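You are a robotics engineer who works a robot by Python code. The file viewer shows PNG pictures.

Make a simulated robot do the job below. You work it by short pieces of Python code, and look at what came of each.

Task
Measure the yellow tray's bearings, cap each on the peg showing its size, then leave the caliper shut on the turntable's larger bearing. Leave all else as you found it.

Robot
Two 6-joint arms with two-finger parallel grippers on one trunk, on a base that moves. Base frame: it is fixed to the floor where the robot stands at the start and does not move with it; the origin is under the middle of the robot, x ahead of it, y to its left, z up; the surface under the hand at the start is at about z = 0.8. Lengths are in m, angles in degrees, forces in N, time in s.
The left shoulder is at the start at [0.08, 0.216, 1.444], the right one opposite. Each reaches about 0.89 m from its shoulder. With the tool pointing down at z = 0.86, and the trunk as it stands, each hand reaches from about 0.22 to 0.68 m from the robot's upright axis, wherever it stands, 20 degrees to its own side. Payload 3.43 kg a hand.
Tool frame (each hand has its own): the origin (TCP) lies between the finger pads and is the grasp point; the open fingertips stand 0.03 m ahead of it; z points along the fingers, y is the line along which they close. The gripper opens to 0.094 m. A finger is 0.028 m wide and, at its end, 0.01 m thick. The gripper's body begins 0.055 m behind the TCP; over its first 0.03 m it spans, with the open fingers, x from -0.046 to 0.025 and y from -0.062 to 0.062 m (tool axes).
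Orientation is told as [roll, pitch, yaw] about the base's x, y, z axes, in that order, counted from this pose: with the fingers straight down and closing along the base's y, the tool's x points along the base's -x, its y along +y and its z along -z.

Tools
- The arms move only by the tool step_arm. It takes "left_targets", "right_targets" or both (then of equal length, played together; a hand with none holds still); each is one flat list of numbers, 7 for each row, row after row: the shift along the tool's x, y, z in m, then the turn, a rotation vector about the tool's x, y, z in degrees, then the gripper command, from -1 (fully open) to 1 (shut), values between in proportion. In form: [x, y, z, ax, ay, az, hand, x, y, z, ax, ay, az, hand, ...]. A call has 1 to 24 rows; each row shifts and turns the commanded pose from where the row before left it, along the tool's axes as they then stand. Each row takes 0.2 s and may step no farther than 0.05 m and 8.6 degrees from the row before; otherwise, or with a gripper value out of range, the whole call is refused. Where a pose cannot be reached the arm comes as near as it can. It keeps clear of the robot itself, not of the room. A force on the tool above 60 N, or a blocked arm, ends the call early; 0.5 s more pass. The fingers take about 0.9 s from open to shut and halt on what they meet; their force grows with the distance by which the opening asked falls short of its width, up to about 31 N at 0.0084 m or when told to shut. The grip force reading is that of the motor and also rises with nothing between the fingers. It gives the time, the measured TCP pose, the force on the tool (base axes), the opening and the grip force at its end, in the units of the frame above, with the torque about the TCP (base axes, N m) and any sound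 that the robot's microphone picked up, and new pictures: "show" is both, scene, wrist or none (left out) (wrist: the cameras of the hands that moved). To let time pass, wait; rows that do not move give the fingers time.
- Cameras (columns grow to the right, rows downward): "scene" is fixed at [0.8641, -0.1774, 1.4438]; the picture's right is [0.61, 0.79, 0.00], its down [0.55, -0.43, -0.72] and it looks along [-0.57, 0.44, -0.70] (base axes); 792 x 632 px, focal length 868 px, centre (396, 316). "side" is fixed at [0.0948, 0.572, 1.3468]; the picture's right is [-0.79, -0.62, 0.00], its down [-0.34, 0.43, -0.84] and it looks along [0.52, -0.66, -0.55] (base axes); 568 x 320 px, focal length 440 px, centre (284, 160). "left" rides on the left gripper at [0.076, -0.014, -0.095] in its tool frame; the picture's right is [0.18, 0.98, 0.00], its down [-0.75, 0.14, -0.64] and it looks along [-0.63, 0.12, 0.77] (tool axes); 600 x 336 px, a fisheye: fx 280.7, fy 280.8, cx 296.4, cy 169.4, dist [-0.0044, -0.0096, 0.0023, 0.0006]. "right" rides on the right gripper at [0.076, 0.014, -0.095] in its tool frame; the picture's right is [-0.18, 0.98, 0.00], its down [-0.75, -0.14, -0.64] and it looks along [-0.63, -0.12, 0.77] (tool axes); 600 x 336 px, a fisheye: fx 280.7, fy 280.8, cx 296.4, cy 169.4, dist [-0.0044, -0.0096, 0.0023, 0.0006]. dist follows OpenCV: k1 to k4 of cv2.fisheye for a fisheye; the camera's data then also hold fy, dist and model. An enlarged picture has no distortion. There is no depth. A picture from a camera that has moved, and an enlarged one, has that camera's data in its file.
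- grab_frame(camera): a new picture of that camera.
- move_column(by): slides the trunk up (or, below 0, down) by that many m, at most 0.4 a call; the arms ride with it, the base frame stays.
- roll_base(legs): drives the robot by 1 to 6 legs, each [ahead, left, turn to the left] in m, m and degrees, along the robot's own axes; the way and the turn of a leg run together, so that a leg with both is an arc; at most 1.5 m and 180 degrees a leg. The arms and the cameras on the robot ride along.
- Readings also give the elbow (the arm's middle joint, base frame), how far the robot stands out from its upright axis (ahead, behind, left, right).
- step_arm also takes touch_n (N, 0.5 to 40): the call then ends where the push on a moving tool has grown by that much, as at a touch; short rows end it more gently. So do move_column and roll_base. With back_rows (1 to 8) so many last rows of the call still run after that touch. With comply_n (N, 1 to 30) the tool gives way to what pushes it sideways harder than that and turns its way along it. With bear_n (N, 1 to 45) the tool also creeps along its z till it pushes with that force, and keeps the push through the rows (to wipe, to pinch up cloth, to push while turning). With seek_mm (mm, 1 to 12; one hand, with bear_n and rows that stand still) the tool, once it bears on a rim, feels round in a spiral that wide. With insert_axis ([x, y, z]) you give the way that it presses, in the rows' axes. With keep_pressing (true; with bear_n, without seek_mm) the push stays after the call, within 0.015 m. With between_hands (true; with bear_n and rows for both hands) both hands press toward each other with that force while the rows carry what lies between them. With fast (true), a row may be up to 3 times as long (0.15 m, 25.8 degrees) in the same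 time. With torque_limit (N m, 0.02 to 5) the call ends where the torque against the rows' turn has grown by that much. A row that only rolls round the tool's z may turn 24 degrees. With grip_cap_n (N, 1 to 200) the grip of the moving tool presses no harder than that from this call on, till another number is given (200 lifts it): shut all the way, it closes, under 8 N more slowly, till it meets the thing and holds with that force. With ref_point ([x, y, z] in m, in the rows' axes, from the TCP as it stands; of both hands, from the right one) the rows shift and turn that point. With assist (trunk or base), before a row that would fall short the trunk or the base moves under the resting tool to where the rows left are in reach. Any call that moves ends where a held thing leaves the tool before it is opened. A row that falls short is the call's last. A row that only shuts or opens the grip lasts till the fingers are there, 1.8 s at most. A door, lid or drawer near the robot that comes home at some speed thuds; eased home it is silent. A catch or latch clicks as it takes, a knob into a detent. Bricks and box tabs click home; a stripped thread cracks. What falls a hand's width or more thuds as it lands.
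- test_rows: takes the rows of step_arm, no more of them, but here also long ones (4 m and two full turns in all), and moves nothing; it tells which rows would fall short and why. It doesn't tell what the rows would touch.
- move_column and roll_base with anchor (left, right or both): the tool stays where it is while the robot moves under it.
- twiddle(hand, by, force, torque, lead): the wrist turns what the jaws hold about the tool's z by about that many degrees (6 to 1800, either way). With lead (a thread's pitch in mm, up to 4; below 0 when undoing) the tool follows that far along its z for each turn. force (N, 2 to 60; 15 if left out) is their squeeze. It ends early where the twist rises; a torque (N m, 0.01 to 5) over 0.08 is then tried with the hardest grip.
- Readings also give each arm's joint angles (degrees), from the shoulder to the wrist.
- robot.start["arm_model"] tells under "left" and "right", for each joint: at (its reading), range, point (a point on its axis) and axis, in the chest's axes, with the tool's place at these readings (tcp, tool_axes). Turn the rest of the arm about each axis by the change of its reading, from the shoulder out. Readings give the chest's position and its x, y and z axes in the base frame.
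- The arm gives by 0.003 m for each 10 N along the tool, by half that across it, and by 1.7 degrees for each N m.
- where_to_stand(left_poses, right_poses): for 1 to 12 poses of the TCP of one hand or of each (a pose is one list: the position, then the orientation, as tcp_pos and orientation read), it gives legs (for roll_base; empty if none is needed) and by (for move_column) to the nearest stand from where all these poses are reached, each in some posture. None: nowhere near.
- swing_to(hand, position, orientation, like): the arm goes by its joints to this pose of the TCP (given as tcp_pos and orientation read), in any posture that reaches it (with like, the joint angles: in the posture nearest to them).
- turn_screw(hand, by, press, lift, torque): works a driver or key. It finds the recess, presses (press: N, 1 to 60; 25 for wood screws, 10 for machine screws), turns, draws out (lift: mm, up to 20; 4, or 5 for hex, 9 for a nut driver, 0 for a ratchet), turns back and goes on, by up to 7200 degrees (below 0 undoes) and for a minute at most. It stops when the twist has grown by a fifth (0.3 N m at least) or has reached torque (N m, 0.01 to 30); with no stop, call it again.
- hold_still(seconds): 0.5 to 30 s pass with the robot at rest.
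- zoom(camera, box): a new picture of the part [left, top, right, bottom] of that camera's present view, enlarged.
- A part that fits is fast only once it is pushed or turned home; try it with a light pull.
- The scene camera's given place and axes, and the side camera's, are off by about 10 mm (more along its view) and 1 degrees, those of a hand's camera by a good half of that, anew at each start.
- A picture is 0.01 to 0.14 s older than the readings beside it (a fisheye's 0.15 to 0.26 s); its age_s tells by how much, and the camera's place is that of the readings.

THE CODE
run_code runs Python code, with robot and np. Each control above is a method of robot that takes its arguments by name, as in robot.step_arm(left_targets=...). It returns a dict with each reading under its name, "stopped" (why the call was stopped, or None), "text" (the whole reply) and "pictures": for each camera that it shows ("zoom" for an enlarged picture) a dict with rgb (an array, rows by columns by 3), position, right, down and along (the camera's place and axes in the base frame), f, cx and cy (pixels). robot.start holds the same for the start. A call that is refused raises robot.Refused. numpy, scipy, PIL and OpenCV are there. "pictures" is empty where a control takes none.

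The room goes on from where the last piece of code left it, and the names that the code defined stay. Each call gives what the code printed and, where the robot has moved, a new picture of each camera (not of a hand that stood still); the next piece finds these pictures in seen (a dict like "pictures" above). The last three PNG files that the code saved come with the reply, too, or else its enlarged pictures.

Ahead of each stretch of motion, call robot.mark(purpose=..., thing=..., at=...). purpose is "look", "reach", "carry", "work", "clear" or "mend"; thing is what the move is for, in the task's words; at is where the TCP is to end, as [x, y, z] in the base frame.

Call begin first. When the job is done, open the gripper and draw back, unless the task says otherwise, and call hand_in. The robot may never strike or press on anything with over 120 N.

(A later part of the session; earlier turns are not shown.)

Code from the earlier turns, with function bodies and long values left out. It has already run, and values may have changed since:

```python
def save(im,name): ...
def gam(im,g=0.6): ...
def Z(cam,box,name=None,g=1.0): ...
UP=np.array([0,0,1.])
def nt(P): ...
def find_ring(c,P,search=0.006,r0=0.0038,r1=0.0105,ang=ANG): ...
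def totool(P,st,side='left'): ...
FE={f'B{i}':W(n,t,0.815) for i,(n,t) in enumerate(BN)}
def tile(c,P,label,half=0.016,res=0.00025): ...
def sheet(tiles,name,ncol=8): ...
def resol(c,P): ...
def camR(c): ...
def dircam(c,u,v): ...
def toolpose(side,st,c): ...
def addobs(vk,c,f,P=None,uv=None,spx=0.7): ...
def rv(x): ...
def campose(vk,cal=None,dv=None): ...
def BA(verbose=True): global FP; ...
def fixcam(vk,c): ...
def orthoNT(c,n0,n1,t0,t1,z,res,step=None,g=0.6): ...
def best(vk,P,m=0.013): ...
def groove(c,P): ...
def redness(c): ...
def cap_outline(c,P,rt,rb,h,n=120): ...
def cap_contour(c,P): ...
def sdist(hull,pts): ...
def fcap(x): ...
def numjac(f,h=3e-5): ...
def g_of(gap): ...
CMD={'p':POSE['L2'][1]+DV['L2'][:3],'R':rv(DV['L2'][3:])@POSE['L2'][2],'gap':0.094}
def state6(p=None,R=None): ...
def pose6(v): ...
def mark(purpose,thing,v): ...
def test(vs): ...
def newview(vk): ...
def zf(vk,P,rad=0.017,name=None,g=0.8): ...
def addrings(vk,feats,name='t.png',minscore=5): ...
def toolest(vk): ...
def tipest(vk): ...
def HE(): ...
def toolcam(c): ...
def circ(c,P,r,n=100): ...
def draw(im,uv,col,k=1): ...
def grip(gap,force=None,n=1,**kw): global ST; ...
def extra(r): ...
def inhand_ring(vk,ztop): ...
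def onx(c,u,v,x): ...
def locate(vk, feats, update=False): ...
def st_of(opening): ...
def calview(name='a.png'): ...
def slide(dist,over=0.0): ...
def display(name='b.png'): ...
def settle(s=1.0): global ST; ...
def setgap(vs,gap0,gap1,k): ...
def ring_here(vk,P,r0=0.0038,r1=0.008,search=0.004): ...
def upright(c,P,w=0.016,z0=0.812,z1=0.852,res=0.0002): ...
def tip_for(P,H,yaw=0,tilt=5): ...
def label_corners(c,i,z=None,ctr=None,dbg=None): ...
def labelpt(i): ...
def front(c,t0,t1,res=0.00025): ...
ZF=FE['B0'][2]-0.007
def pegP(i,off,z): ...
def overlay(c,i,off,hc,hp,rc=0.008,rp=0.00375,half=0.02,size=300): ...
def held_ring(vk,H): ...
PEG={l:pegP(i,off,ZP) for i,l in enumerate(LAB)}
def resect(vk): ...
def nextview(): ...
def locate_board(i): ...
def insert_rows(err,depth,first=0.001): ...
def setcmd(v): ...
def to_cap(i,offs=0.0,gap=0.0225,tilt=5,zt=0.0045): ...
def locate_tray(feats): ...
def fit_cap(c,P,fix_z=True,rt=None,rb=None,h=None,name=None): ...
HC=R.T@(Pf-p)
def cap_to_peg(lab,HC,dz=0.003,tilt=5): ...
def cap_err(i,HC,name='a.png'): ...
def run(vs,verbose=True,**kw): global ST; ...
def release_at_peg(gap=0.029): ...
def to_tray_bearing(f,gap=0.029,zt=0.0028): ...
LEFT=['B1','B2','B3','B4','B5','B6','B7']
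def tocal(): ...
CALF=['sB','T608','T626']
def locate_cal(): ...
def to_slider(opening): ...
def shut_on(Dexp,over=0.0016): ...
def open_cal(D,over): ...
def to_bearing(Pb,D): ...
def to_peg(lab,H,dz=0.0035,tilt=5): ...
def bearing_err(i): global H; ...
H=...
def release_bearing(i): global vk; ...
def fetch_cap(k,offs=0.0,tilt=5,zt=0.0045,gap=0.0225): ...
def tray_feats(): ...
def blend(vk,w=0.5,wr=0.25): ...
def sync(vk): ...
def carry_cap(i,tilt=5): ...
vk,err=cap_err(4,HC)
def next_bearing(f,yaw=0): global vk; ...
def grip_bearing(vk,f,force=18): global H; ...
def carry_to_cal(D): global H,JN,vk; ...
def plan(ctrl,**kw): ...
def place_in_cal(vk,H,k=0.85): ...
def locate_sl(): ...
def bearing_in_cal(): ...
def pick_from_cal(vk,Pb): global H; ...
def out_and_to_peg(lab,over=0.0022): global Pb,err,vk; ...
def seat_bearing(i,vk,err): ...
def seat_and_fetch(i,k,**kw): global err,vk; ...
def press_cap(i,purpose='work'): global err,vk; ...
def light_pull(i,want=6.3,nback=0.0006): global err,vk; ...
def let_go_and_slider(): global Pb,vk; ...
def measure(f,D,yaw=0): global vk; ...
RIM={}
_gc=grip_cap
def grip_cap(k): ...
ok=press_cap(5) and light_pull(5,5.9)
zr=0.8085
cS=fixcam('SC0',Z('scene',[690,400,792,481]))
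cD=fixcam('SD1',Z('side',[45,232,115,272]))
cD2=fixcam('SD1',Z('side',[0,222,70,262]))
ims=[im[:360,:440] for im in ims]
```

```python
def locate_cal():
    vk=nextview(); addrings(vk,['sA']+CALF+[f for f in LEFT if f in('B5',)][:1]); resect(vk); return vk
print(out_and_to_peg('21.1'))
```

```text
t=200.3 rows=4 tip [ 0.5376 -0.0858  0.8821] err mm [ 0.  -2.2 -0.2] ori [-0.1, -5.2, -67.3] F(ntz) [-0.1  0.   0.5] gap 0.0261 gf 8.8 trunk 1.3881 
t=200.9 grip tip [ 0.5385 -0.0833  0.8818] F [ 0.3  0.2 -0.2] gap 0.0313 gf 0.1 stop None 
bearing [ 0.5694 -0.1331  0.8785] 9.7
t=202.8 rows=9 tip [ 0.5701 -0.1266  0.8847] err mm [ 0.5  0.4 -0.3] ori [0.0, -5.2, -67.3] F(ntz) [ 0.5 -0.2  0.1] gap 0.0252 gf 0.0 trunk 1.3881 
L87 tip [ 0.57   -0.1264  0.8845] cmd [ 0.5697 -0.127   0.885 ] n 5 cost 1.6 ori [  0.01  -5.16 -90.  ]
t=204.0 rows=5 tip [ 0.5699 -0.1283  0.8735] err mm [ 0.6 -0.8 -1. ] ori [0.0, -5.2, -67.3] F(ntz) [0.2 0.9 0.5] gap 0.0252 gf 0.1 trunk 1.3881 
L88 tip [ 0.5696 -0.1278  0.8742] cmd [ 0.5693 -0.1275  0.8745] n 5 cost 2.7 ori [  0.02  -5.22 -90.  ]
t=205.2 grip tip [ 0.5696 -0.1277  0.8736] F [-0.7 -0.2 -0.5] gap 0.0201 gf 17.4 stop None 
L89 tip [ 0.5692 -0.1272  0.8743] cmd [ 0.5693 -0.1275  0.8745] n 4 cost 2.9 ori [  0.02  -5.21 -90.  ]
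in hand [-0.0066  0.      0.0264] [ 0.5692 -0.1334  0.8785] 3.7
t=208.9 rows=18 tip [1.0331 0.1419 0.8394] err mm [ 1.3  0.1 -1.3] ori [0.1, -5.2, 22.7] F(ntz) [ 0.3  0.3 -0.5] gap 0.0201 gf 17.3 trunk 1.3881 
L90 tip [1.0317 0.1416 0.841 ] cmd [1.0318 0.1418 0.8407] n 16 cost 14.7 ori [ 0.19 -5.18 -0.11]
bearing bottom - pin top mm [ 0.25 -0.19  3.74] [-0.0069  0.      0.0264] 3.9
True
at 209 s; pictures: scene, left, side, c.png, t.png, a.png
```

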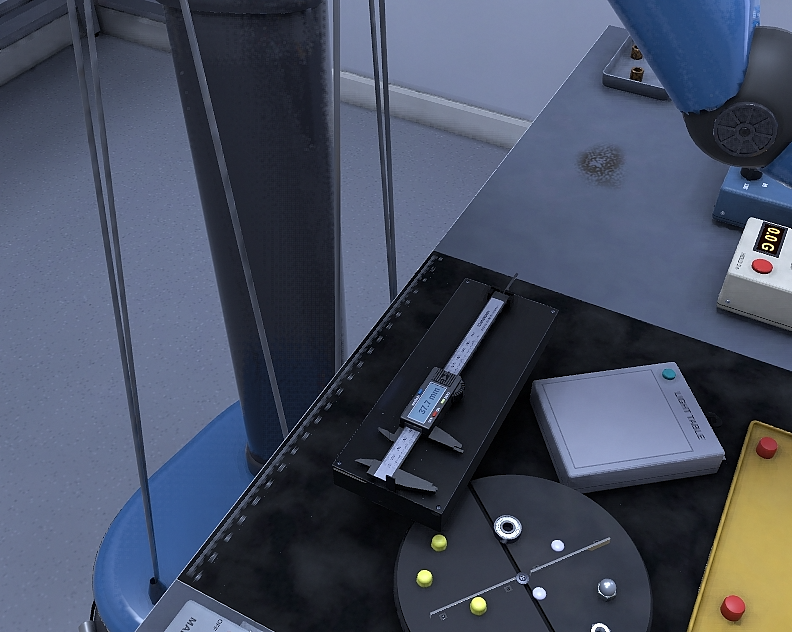

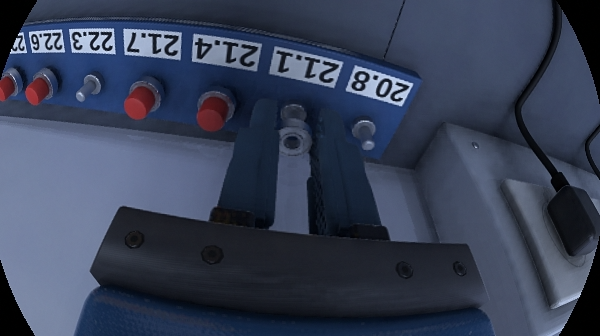

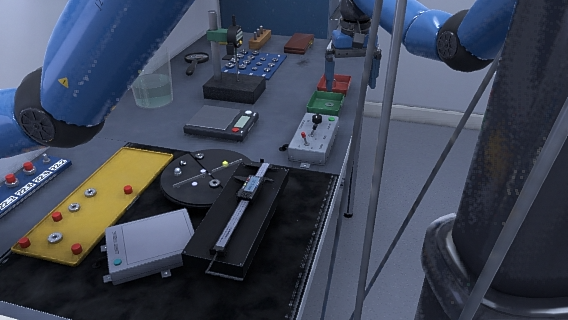

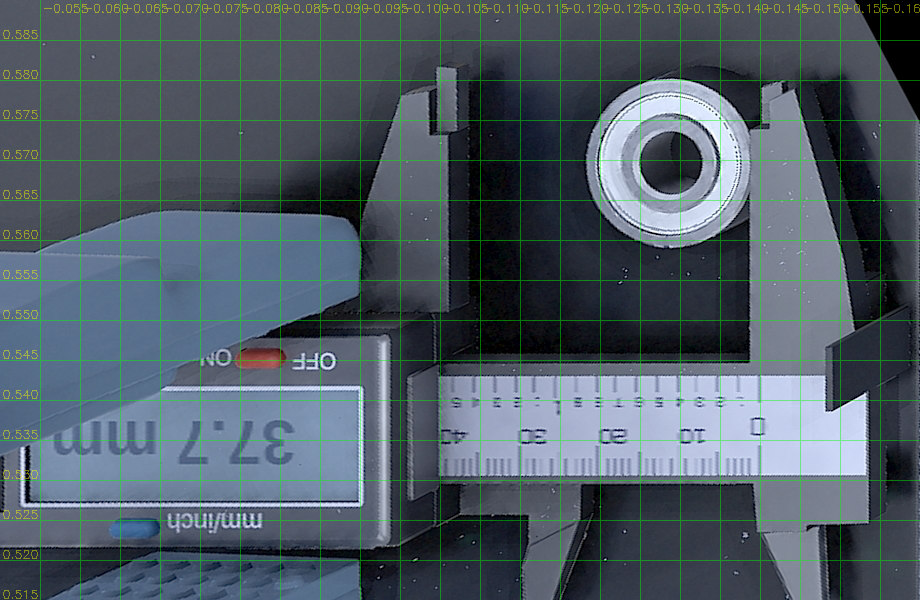

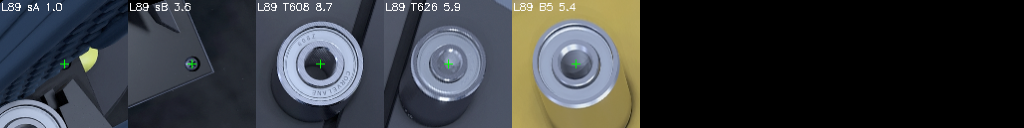

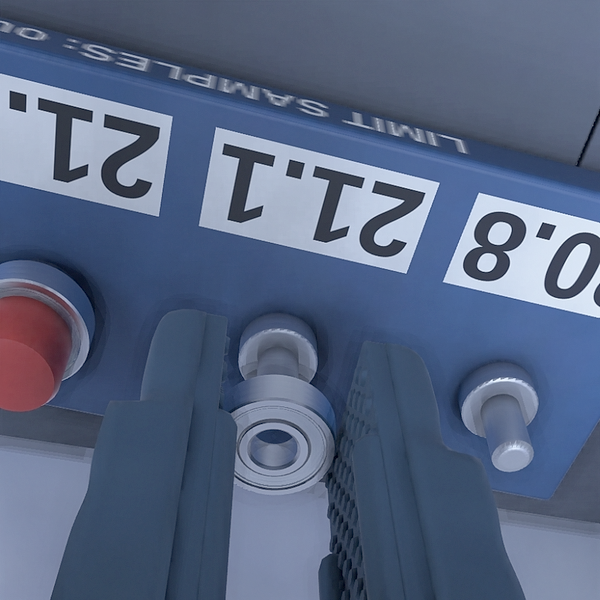

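```python
OPENING=0.0377
grip_cap=_gc
print(seat_and_fetch(6,1,offs=0.004))
```

```text
t=210.9 rows=9 tip [1.0322 0.1429 0.8221] err mm [0.6 1.  0.2] ori [0.1, -5.2, 22.7] F(ntz) [-0.5  0.1  1.9] gap 0.0201 gf 17.5 trunk 1.3882 
L91 tip [1.0317 0.1418 0.8227] cmd [1.0316 0.142  0.8219] n 16 cost 10.4 ori [ 0.2  -5.23 -0.1 ]
bearing bottom - pin top mm [  0.01   0.02 -14.53] [-0.0067  0.      0.0264] 2.4
left to the collar mm 0.3
t=211.7 grip tip [1.0316 0.1407 0.8202] F [-0.   0.8  0.3] gap 0.0292 gf 0.0 stop None 
L92 tip [1.0314 0.1409 0.8212] cmd [1.0316 0.142  0.8219] n 16 cost 7.9 ori [ 0.08 -4.88 -0.1 ]
t=214.7 rows=14 tip [ 0.8017 -0.0946  0.8071] err mm [-0.2 -1.  -0.7] ori [0.0, -5.0, 22.8] F(ntz) [-0.8 -0.9  0.3] gap 0.0223 gf 0.1 trunk 1.3881 
L93 tip [ 0.8021 -0.0942  0.8083] cmd [ 0.8019 -0.0936  0.8078] n 1 cost 3.4 ori [-0.02 -4.98  0.03]
tip - cap mm [-3.7 -0.6  4.9]
t=215.6 grip tip [ 0.8018 -0.0942  0.807 ] F [ 0.5 -0.6 -0.9] gap 0.0148 gf 30.8 stop None 
L94 tip [ 0.8022 -0.0939  0.808 ] cmd [ 0.8019 -0.0936  0.8078] n 1 cost 2.5 ori [-0.02 -4.96  0.02]
cap [ 0.8064 -0.0939  0.8152] 0.05 60 in hand [-0.0049 -0.0001  0.0231]
t=218.5 rows=14 tip [1.0348 0.1445 0.8403] err mm [ 1.   2.6 -1.7] ori [0.0, -5.0, 22.8] F(ntz) [-0.2 -0.2 -0.4] gap 0.0148 gf 30.7 trunk 1.3881 
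L95 tip [1.0351 0.1439 0.8422] cmd [1.0338 0.1419 0.8421] n 16 cost 9.5 ori [ 0.08 -4.99 -0.09]
cap bottom - pin top mm [1.33 2.04 3.11] slip seen mm [ 0.05 -0.04  0.  ] 0.01 59
True
at 218 s; pictures: scene, left, side, t.png, b.png, a.png
```

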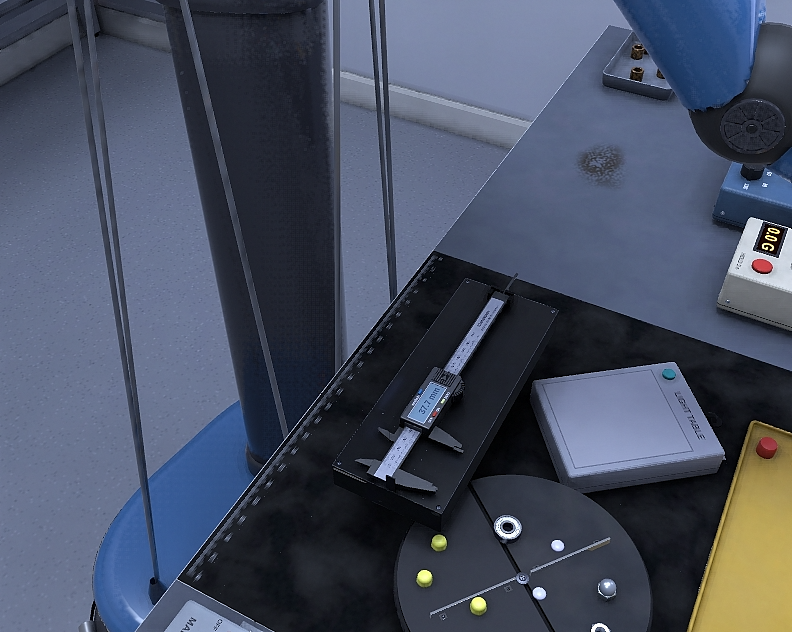

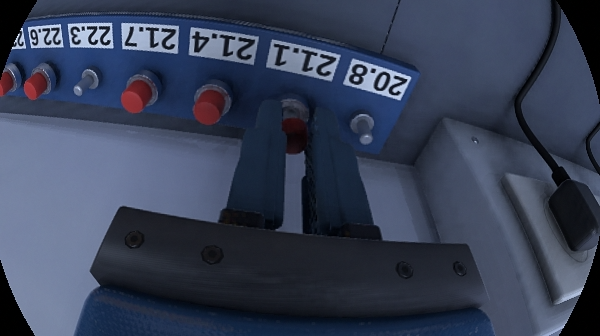

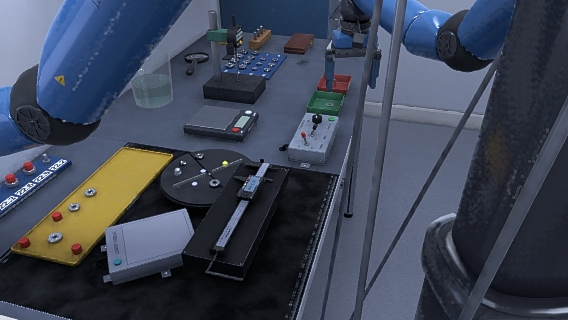

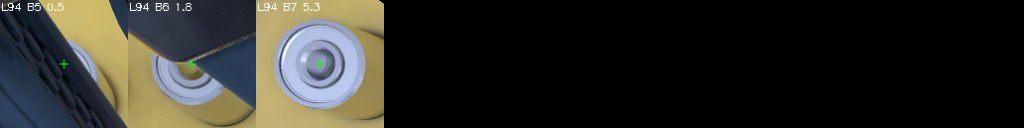

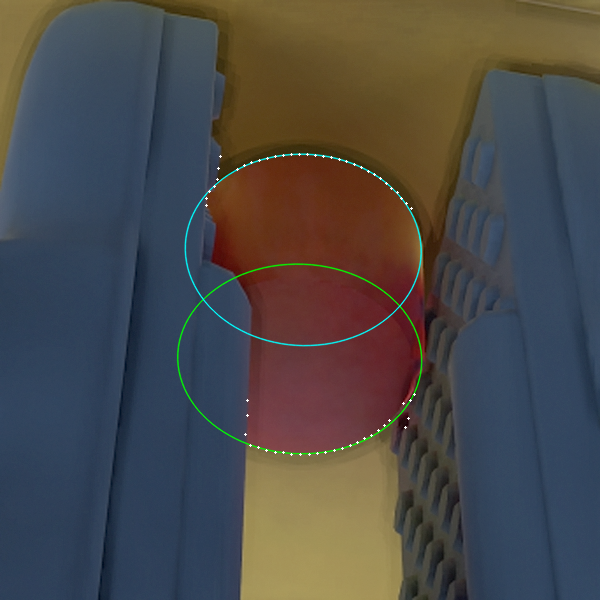

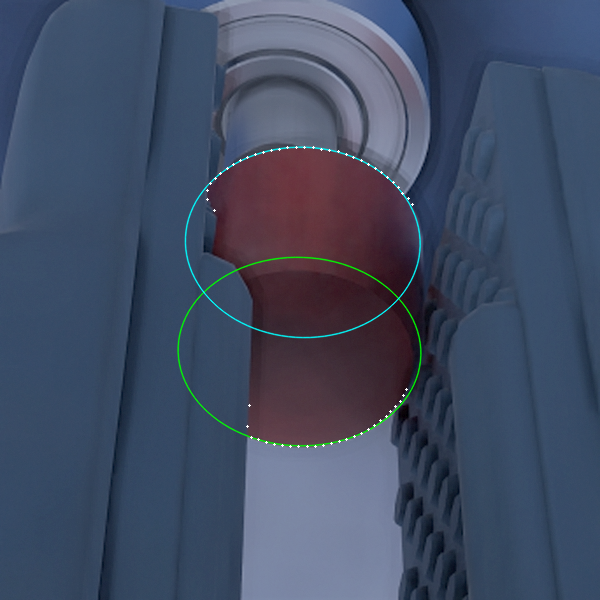

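```python
HC=HC+np.array([0.0003,0,-0.0004]); err=err+np.array([-0.0003,0,0.0004])
ok=press_cap(6) and light_pull(6,5.9); print(ok)
```

```text
t=219.3 rows=4 tip [1.0336 0.1401 0.8384] err mm [ 0.7 -0.1 -1.7] ori [0.0, -5.0, 22.8] F(ntz) [-1. -0.  0.] gap 0.0148 gf 31.2 trunk 1.3881 
L96 tip [1.0335 0.1406 0.8403] cmd [1.0329 0.1401 0.8401] n 16 cost 18.0 ori [ 0.08 -5.   -0.11]
cap bottom - pin top mm [-0.65 -1.34  1.65] slip seen mm [ 0.09 -0.06  0.  ] -0.03 60
t=220.8 rows=5 tip [1.0339 0.142  0.8319] err mm [ 0.5  0.8 -0.6] ori [0.0, -4.9, 22.8] F(ntz) [-2.  -0.  -0.3] gap 0.0148 gf 30.8 trunk 1.3883 
L97 tip [1.034  0.142  0.8337] cmd [1.0334 0.1412 0.8325] n 16 cost 12.3 ori [ 0.06 -4.92 -0.1 ]
cap bottom - pin top mm [-0.13  0.07 -4.98] slip seen mm [ 0.11 -0.07  0.  ] 0.01 59
t=222.5 rows=8 tip [1.0341 0.1417 0.8306] err mm [1.5 0.6 9.5] ori [0.0, -5.6, 22.7] F(ntz) [-1.7 -0.5 15.5] gap 0.0149 gf 30.6 trunk 1.3892 heard: snap
L98 tip [1.0335 0.1419 0.8318] cmd [1.0326 0.1412 0.8212] n 16 cost 8.2 ori [ 0.08 -5.63 -0.15]
cap bottom - pin top mm [-0.69  0.05 -6.84] slip seen mm [ 0.3  -0.23  0.  ] -0.05 58
t=223.8 rows=6 tip [1.0341 0.1418 0.8307] err mm [ 0.9  0.6 -0.7] ori [0.1, -5.2, 22.6] F(ntz) [ 3.2 -1.1  0. ] gap 0.0149 gf 31.2 trunk 1.3888 
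t=224.9 rows=5 tip [1.0341 0.1417 0.8307] err mm [ 0.5  0.9 -2.5] ori [0.1, -4.9, 22.7] F(ntz) [-0.9  0.4 -4.1] gap 0.0149 gf 30.2 trunk 1.3888 
t=226.0 rows=5 tip [1.0341 0.1414 0.8314] err mm [ 0.7  0.5 -2.5] ori [0.0, -4.9, 22.7] F(ntz) [-0.2  0.5 -5.6] gap 0.0149 gf 30.5 trunk 1.3888 
L99 tip [1.0336 0.1419 0.8318] cmd [1.0335 0.1409 0.8339] n 16 cost 2.9 ori [ 0.01 -4.93 -0.02]
cap bottom - pin top mm [-0.52  0.03 -6.85] slip seen mm [ 0.13 -0.15  0.  ] -0.01 59
True
at 226 s; pictures: scene, left, side, a.png
```

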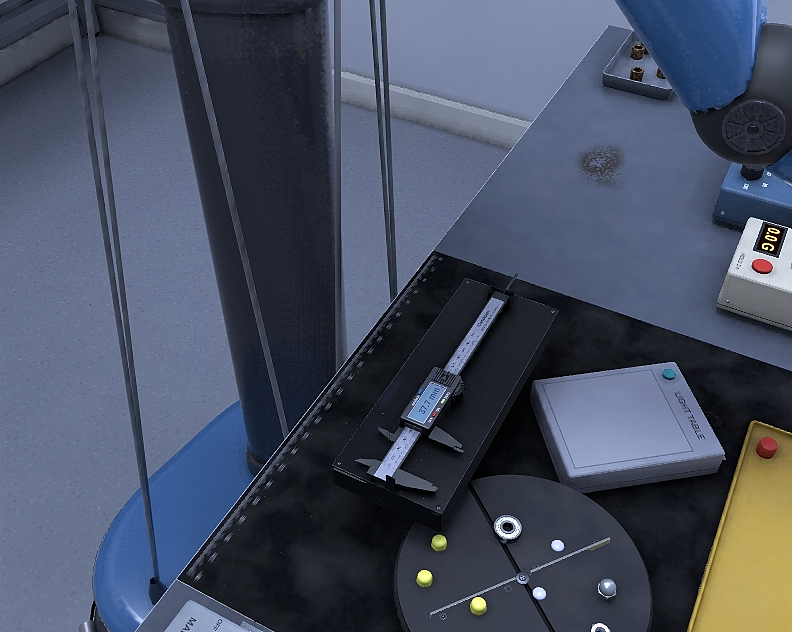

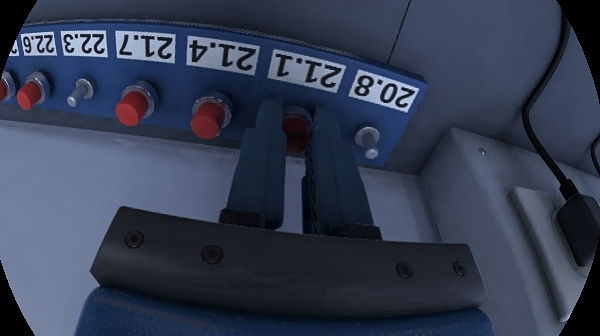

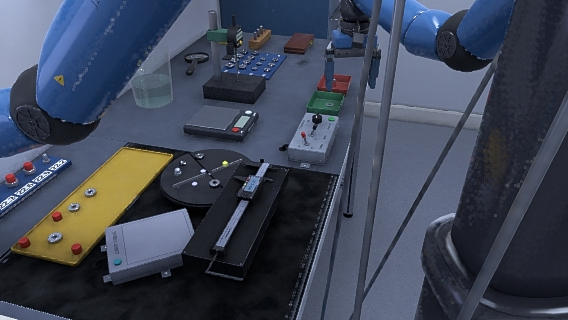

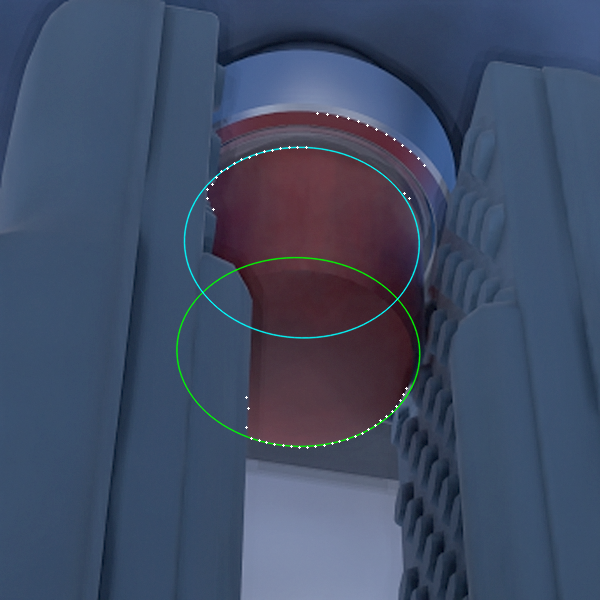

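```python
v=state6(); c=nt(FE['B6']); yaw=-90; e=np.array([c[0],c[1],ZF+0.003,yaw,5,0.029])
vs=plan([(v[0],v[1],0.858,0,5,0),(v[0]-0.03,v[1]+0.18*(e[1]-v[1]),0.864,0,5,0),(e[0]+0.015,e[1]+0.1*(v[1]-e[1]),0.852,yaw*0.85,5,0),(e[0],e[1],0.840,yaw,5,0),(e[0],e[1],0.822,yaw,5,0),e],vmax=0.04,acc=0.4)
print(np.array(vs)[:,:4]); t1=test(vs); print(t1)
keep=dict(CMD); setcmd(e); vs2=tocal(); CMD.update(keep); t2=test(vs[:-2:2]+[e]+vs2[::2]); print(t2)
if 'every row' in t1 and 'every row' in t2: print(measure('B6',0.0208,-90))
```

```text
[[  1.0322   0.1397   0.8459   0.    ]
 [  1.0173   0.1252   0.8612  -0.0551]
 [  0.9974   0.1054   0.8619  -7.3116]
 [  0.9834   0.0913   0.8612 -14.9516]
 [  0.9708   0.0785   0.8603 -22.5917]
 [  0.9589   0.0664   0.8592 -30.2317]
 [  0.9474   0.0546   0.8581 -37.8717]
 [  0.9362   0.0431   0.8568 -45.5117]
 [  0.9249   0.0316   0.8554 -53.1517]
 [  0.9138   0.0202   0.8539 -60.7917]
 [  0.9028   0.0089   0.8521 -68.4317]
 [  0.8921  -0.0021   0.8497 -76.0717]
 [  0.8823  -0.0124   0.8456 -83.7117]
 [  0.8755  -0.0197   0.8338 -89.8329]
 [  0.8753  -0.0199   0.8143 -90.    ]
 [  0.8753  -0.0199   0.8063 -90.    ]
 [  0.8753  -0.0199   0.8063 -90.    ]
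 [  0.8753  -0.0199   0.8063 -90.    ]]
every row is in reach
every row is in reach
t=227.4 grip tip [1.034  0.1412 0.8319] F [ 0.9  0.6 -0.7] gap 0.0291 gf 0.1 stop None 
after release
L100 tip [1.033  0.142  0.8332] cmd [1.0335 0.1409 0.8339] n 16 cost 7.2 ori [ 0.08 -5.04  0.  ]
t=231.2 rows=18 tip [ 0.8746 -0.0174  0.8074] err mm [-0.7  2.5  1.1] ori [-0.1, -4.9, -67.0] F(ntz) [-0.8 -0.7 -0.1] gap 0.0291 gf 0.1 trunk 1.3885 
no view B7
L101 tip [ 0.8757 -0.0184  0.8082] cmd [ 0.8753 -0.0199  0.8063] n 2 cost 1.0 ori [ -0.08  -5.02 -89.72]
tip - bearing mm [0.4 1.5 5. ]
t=232.5 rows=2 tip [ 0.8751 -0.0191  0.8052] err mm [-0.2  0.8  1.4] ori [-0.1, -4.9, -67.0] F(ntz) [-0.6  0.2  1.4] gap 0.0201 gf 17.8 trunk 1.3886 
no view B7
L102 tip [ 0.8754 -0.0189  0.805 ] cmd [ 0.8753 -0.0199  0.8038] n 0 cost 0.0 ori [ -0.07  -4.88 -89.75]
in hand [-0.0006 -0.0002  0.0248] [ 0.8752 -0.0191  0.8103] 4.1
t=235.2 rows=13 tip [ 0.569  -0.1273  0.8868] err mm [-0.5 -0.5 -0.2] ori [-0.1, -4.7, -67.0] F(ntz) [0.3 0.8 0.7] gap 0.0201 gf 17.4 trunk 1.3885 
L103 tip [ 0.569  -0.1278  0.8874] cmd [ 0.5695 -0.1268  0.887 ] n 4 cost 6.0 ori [  0.05  -4.83 -89.74]
[-0.0008 -0.0002  0.0248] [ 0.5689 -0.1282  0.8927] JN 0.5695
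t=237.1 rows=6 tip [ 0.5694 -0.1263  0.8729] err mm [-0.5 -0.6 -0.5] ori [0.0, -4.7, -67.0] F(ntz) [-0.8 -0.3  0.2] gap 0.0201 gf 17.6 trunk 1.3885 
L104 tip [ 0.57   -0.1263  0.8736] cmd [ 0.5699 -0.1257  0.8734] n 4 cost 1.6 ori [  0.07  -4.83 -89.78]
bearing bottom over block mm 0.4 centre [ 0.5698 -0.1267  0.8789]
t=238.0 rows=2 tip [ 0.5692 -0.1261  0.8729] err mm [-0.7 -0.1 -0.6] ori [0.1, -5.0, -67.1] F(ntz) [ 0.6 -0.9  3.4] gap 0.0248 gf 0.3 trunk 1.3886 
bearing [ 0.5696 -0.1268  0.8785] 6.3
t=239.9 rows=9 tip [ 0.5374 -0.0819  0.8822] err mm [-0.2  1.6 -0.1] ori [0.0, -4.9, -67.1] F(ntz) [-0.1 -0.4 -0.1] gap 0.034 gf 0.0 trunk 1.3885 
L105 tip [ 0.5376 -0.0826  0.8824] cmd [ 0.5376 -0.0835  0.8823] n 3 cost 2.4 ori [  0.01  -4.85 -89.74]
t=241.1 grip tip [ 0.5375 -0.0819  0.8826] F [-0.5 -0.4  0.1] gap 0.0266 gf 7.9 stop None 
t=242.8 rows=7 tip [ 0.537  -0.1007  0.8811] err mm [-0.6  1.9 -1.2] ori [0.1, -5.0, -67.2] F(ntz) [-0.1  2.2  0.4] gap 0.0266 gf 8.6 trunk 1.3894 
F mean [-0.77  4.12  0.7 ] 
True
at 244 s; pictures: scene, left, side, t.png, a.png, b.png
```

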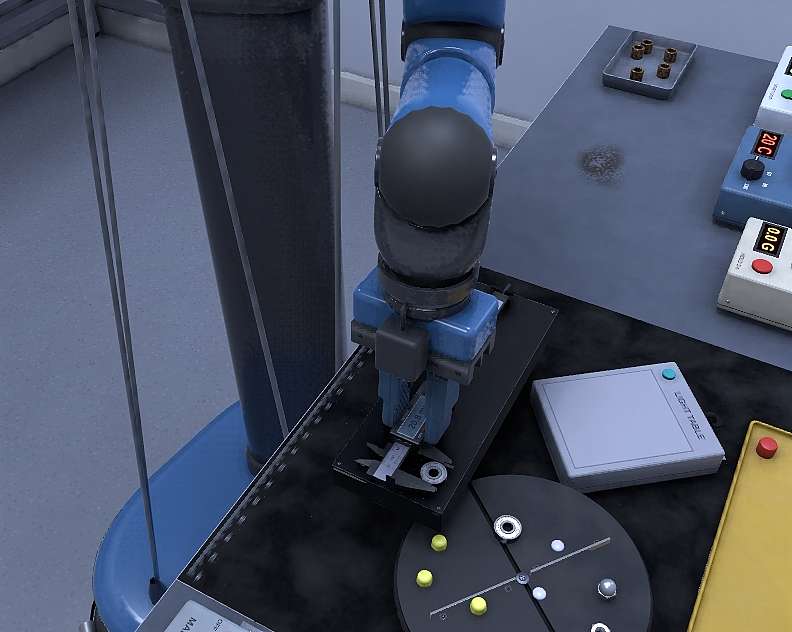

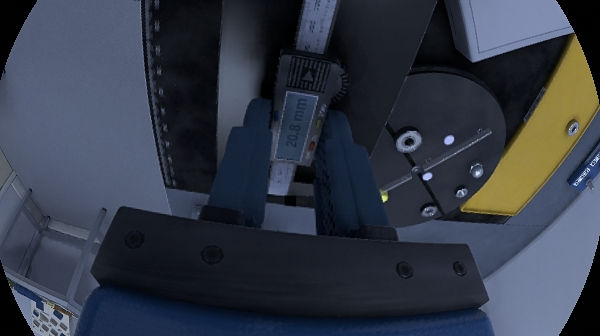

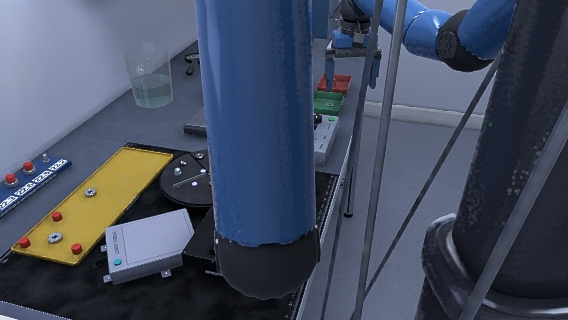

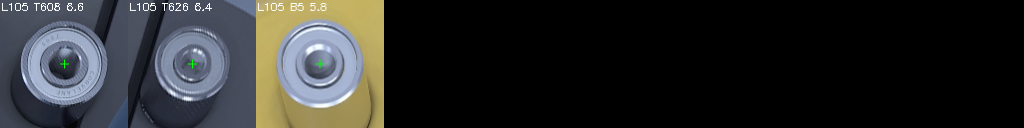

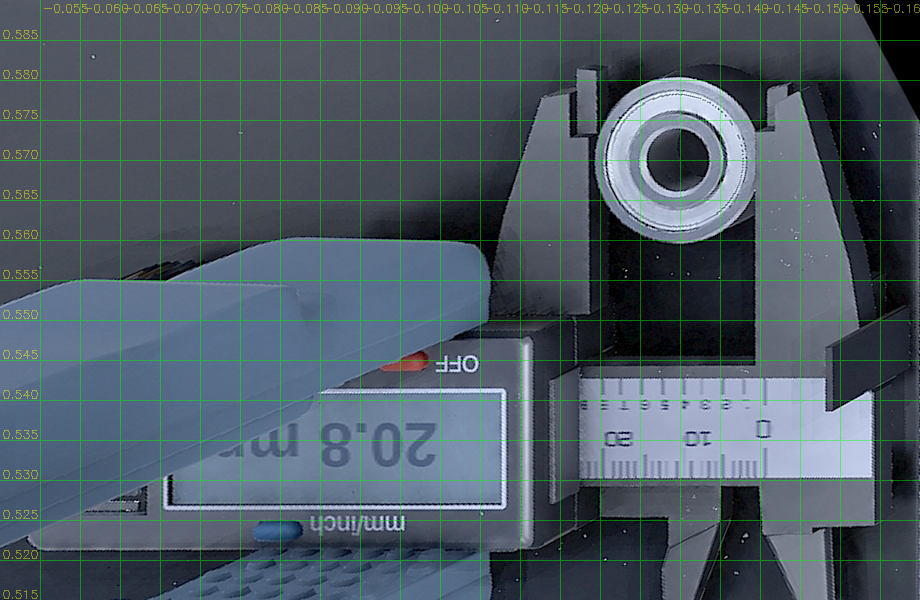

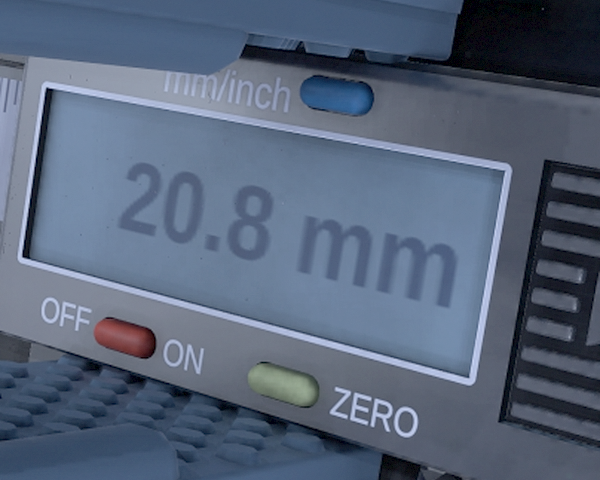

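```python
print(out_and_to_peg('20.8'))
```

```text
t=244.6 rows=4 tip [ 0.5377 -0.0835  0.8812] err mm [ 0.1  0.1 -1.1] ori [0.0, -5.2, -67.3] F(ntz) [-1.  -0.7  1.5] gap 0.0266 gf 7.9 trunk 1.3893 
t=245.4 grip tip [ 0.5382 -0.083   0.8821] F [ 0.1  0.8 -0.1] gap 0.0312 gf 0.1 stop None 
bearing [ 0.57   -0.1332  0.8785] 9.4
t=247.3 rows=9 tip [ 0.5707 -0.1258  0.8832] err mm [ 0.4  1.2 -1.8] ori [0.1, -5.0, -67.2] F(ntz) [-0.1  0.2 -0.2] gap 0.0243 gf 0.0 trunk 1.3894 
L106 tip [ 0.5712 -0.1262  0.8849] cmd [ 0.5703 -0.127   0.885 ] n 5 cost 3.8 ori [  0.1   -5.09 -89.89]
t=248.5 rows=5 tip [ 0.5704 -0.1268  0.8739] err mm [ 0.9  0.8 -0.2] ori [0.1, -5.0, -67.2] F(ntz) [-1.1  0.5 -0.3] gap 0.0243 gf 0.0 trunk 1.3894 
L107 tip [ 0.5699 -0.127   0.8745] cmd [ 0.5695 -0.1276  0.8742] n 5 cost 1.0 ori [  0.14  -5.15 -89.86]
t=249.3 grip tip [ 0.5701 -0.1263  0.8736] F [-0.7  0.3 -0.4] gap 0.0196 gf 17.8 stop None 
L108 tip [ 0.5696 -0.1265  0.8741] cmd [ 0.5695 -0.1276  0.8742] n 4 cost 0.9 ori [  0.14  -5.16 -89.86]
in hand [-0.0068 -0.0001  0.0262] [ 0.5695 -0.1329  0.8785] 3.8
left hand would fall short: row 5, 6 (row 5: the arm would meet the robot's body; short by 0.02 m and 4.0 degrees; another posture of the arm reaches the last pose; with assist the robot looks for a place from which the rows are in reach)
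False
at 249 s; pictures: scene, left, side, b.png, c.png, t.png
```

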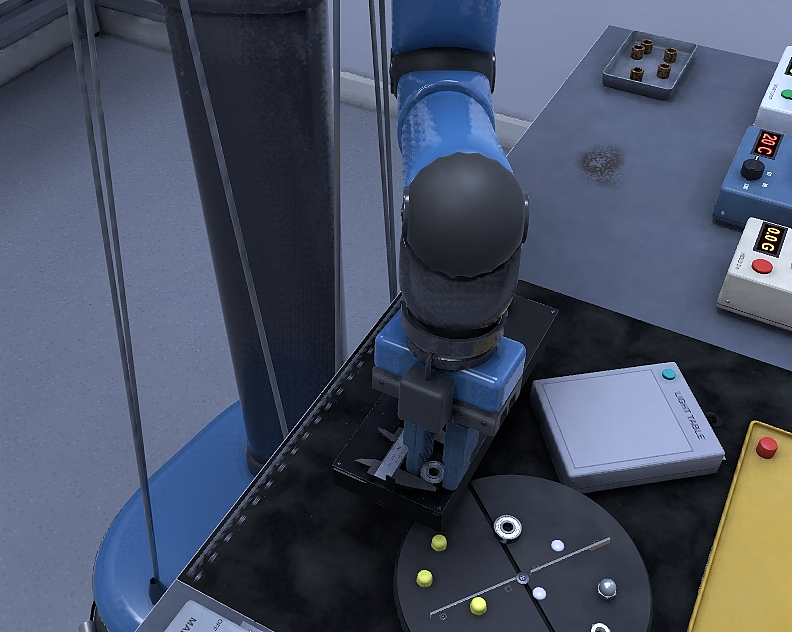

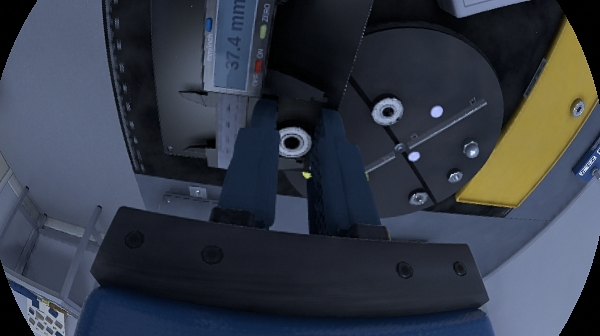

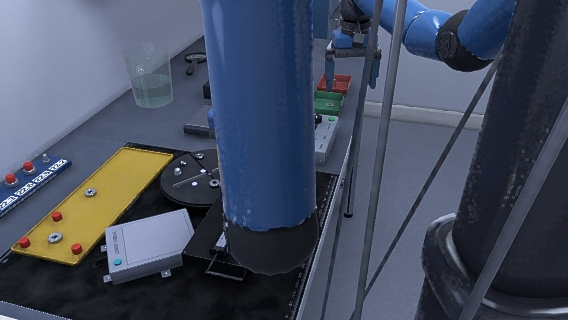

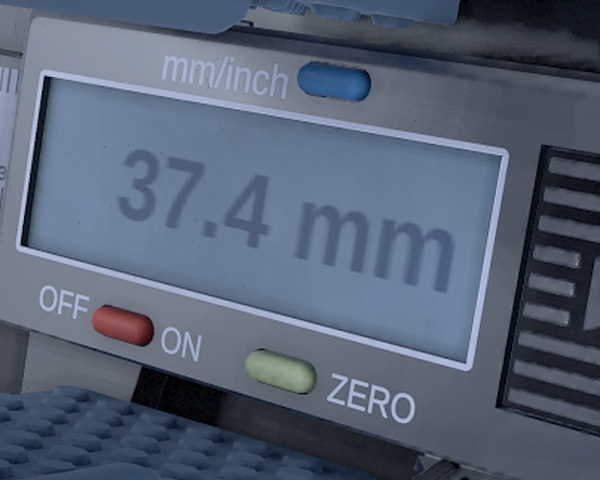

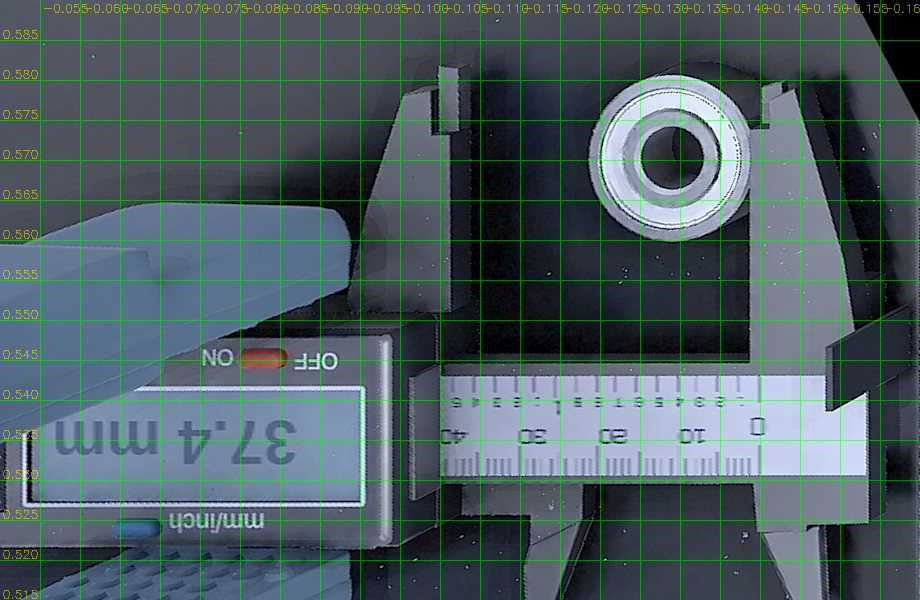

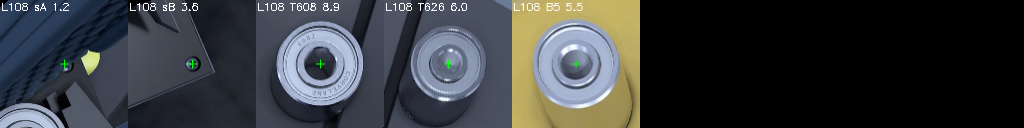

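```python
OPENING=0.0374
v=state6(); e=tip_for(PEG['20.8']+(0.0035+0.007)*UP,H)
vs=plan([(v[0],v[1]+0.002,0.897,-90,5,0),(v[0]+0.06,v[1]+0.008,0.903,-78,6,0),(0.80,-0.02,0.897,-40,5,0),(e[0]-0.09,e[1]-0.04,0.888,-6,5,0),(e[0]-0.01,e[1]-0.002,0.872,0,5,0),(e[0],e[1],e[2]+0.012,0,5,0),e],acc=0.4)
print(np.array(vs)[:,:4]); t_=test(vs); print(t_)
if 'every row' in t_:
    mark('carry',"the bearing, to the 20.8 peg",vs[-1]); r=run(vs); vk,err=bearing_err(7)
```

```text
[[  0.5728  -0.1255   0.8871 -89.3268]
 [  0.5984  -0.1221   0.8999 -84.2323]
 [  0.6352  -0.1109   0.9015 -76.5098]
 [  0.6706  -0.0939   0.9012 -68.7812]
 [  0.7055  -0.0748   0.9003 -61.0538]
 [  0.7401  -0.0538   0.8991 -53.3273]
 [  0.7743  -0.0295   0.8976 -45.6001]
 [  0.8073  -0.0022   0.8961 -38.055 ]
 [  0.8384   0.0272   0.8945 -30.8695]
 [  0.8676   0.0585   0.8928 -24.0445]
 [  0.8959   0.0905   0.8908 -17.5494]
 [  0.9255   0.1211   0.8882 -11.4307]
 [  0.9575   0.1492   0.8844  -6.0054]
 [  0.9935   0.1707   0.8779  -2.2877]
 [  1.0234   0.1841   0.8676  -0.2369]
 [  1.0332   0.187    0.8494   0.    ]
 [  1.034    0.1871   0.8405   0.    ]
 [  1.034    0.1871   0.8405   0.    ]
 [  1.034    0.1871   0.8405   0.    ]]
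every row is in reach
t=253.3 rows=19 tip [1.0337 0.1847 0.8402] err mm [-0.3 -2.5 -0.3] ori [-0.1, -5.0, 22.7] F(ntz) [ 0.1  1.2 -0.4] gap 0.0196 gf 17.9 trunk 1.3894 
L109 tip [1.0348 0.1857 0.8417] cmd [1.034  0.1871 0.8405] n 12 cost 8.3 ori [ 0.02 -5.07 -0.06]
bearing bottom - pin top mm [ 1.23 -1.47  4.63] [-0.0072 -0.0002  0.0263] 3.5
at 253 s; pictures: scene, left, side, a.png
```

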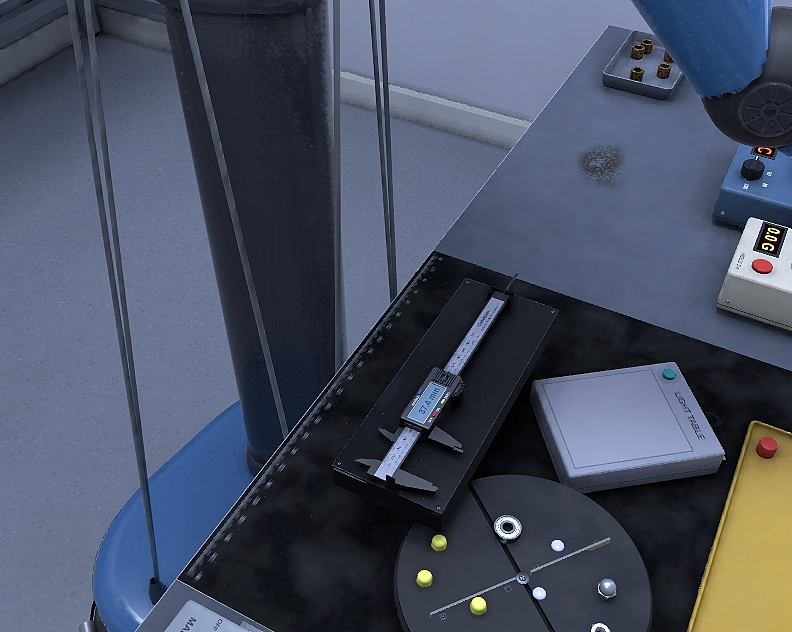

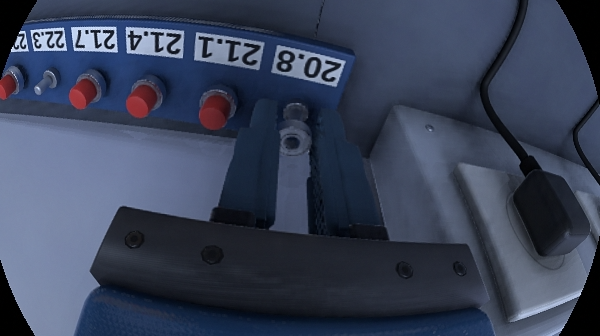

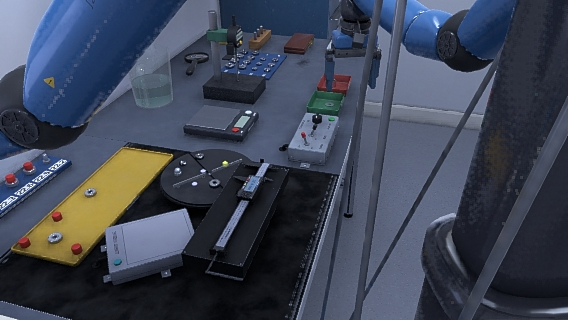

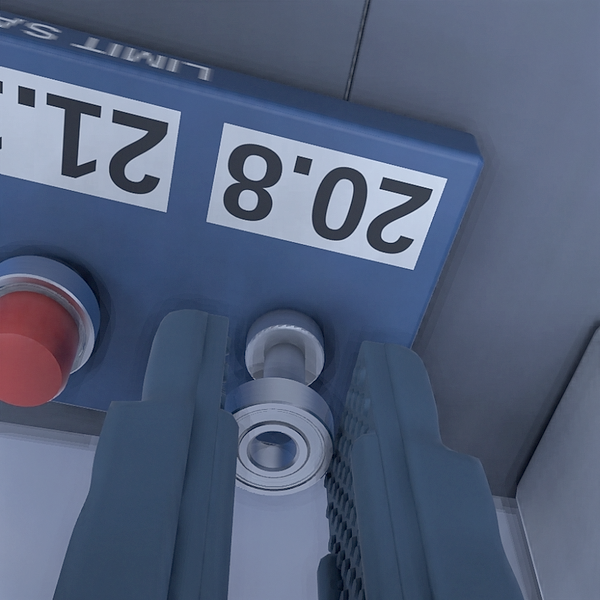

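```python
print(seat_and_fetch(7,5,offs=0.0055))
```

```text
t=254.2 rows=4 tip [1.0349 0.186  0.8364] err mm [ 2.  -2.5 -1.1] ori [-0.1, -5.0, 22.7] F(ntz) [ 0.2 -1.  -0.8] gap 0.0196 gf 17.6 trunk 1.3894 
L110 tip [1.0327 0.1878 0.8374] cmd [1.0329 0.1885 0.8375] n 12 cost 20.4 ori [-0.06 -5.01 -0.09]
bearing bottom - pin top mm [-1.05  0.7   0.34] [-0.007  -0.0001  0.0262] 3.9
t=256.2 rows=9 tip [1.0341 0.186  0.8217] err mm [ 0.4 -1.9 -0.4] ori [0.0, -5.1, 22.7] F(ntz) [-0.3  0.1  0.5] gap 0.0196 gf 17.8 trunk 1.3876 
L111 tip [1.0334 0.187  0.8228] cmd [1.0337 0.1879 0.8221] n 12 cost 5.1 ori [-0.01 -5.05 -0.1 ]
bearing bottom - pin top mm [ -0.35  -0.13 -14.21] [-0.007  -0.0001  0.0262] 2.8
left to the collar mm 0.6
t=257.2 grip tip [1.0338 0.1876 0.821 ] F [ 0.4 -1.2 -0.1] gap 0.0289 gf 0.1 stop None 
L112 tip [1.0333 0.1875 0.8219] cmd [1.0337 0.1879 0.8221] n 12 cost 7.6 ori [-0.   -5.04 -0.09]
t=259.9 rows=12 tip [0.8815 0.0131 0.808 ] err mm [0.3 0.5 0.2] ori [0.0, -5.1, 22.7] F(ntz) [0.3 0.1 0.7] gap 0.023 gf 0.1 trunk 1.3875 
no view T608
no view T626
L113 tip [0.8813 0.012  0.8082] cmd [0.8812 0.0126 0.8078] n 2 cost 0.9 ori [-0.07 -5.09 -0.05]
tip - cap mm [-5.3 -0.6  4.9]
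t=260.7 grip tip [0.882  0.0128 0.8075] F [ 0.1 -0.8  0.1] gap 0.0148 gf 30.9 stop None 
no view T608
no view T626
L114 tip [0.8818 0.0122 0.8078] cmd [0.8812 0.0126 0.8078] n 2 cost 0.4 ori [-0.07 -5.08 -0.05]
cap [0.8869 0.0122 0.8152] 0.1 60 in hand [-0.0058 -0.      0.023 ]
t=263.2 rows=12 tip [1.0353 0.1875 0.8395] err mm [ 0.1  0.5 -2.4] ori [0.0, -5.1, 22.6] F(ntz) [-0.4 -0.5  0.9] gap 0.0148 gf 30.9 trunk 1.3875 
L115 tip [1.0338 0.188  0.8416] cmd [1.0353 0.187  0.8419] n 12 cost 10.1 ori [ 0.08 -5.12 -0.11]
cap bottom - pin top mm [-1.5   0.98  2.71] slip seen mm [ 0.04 -0.01  0.  ] 0.04 59
True
at 263 s; pictures: scene, left, side, t.png, b.png, a.png
```

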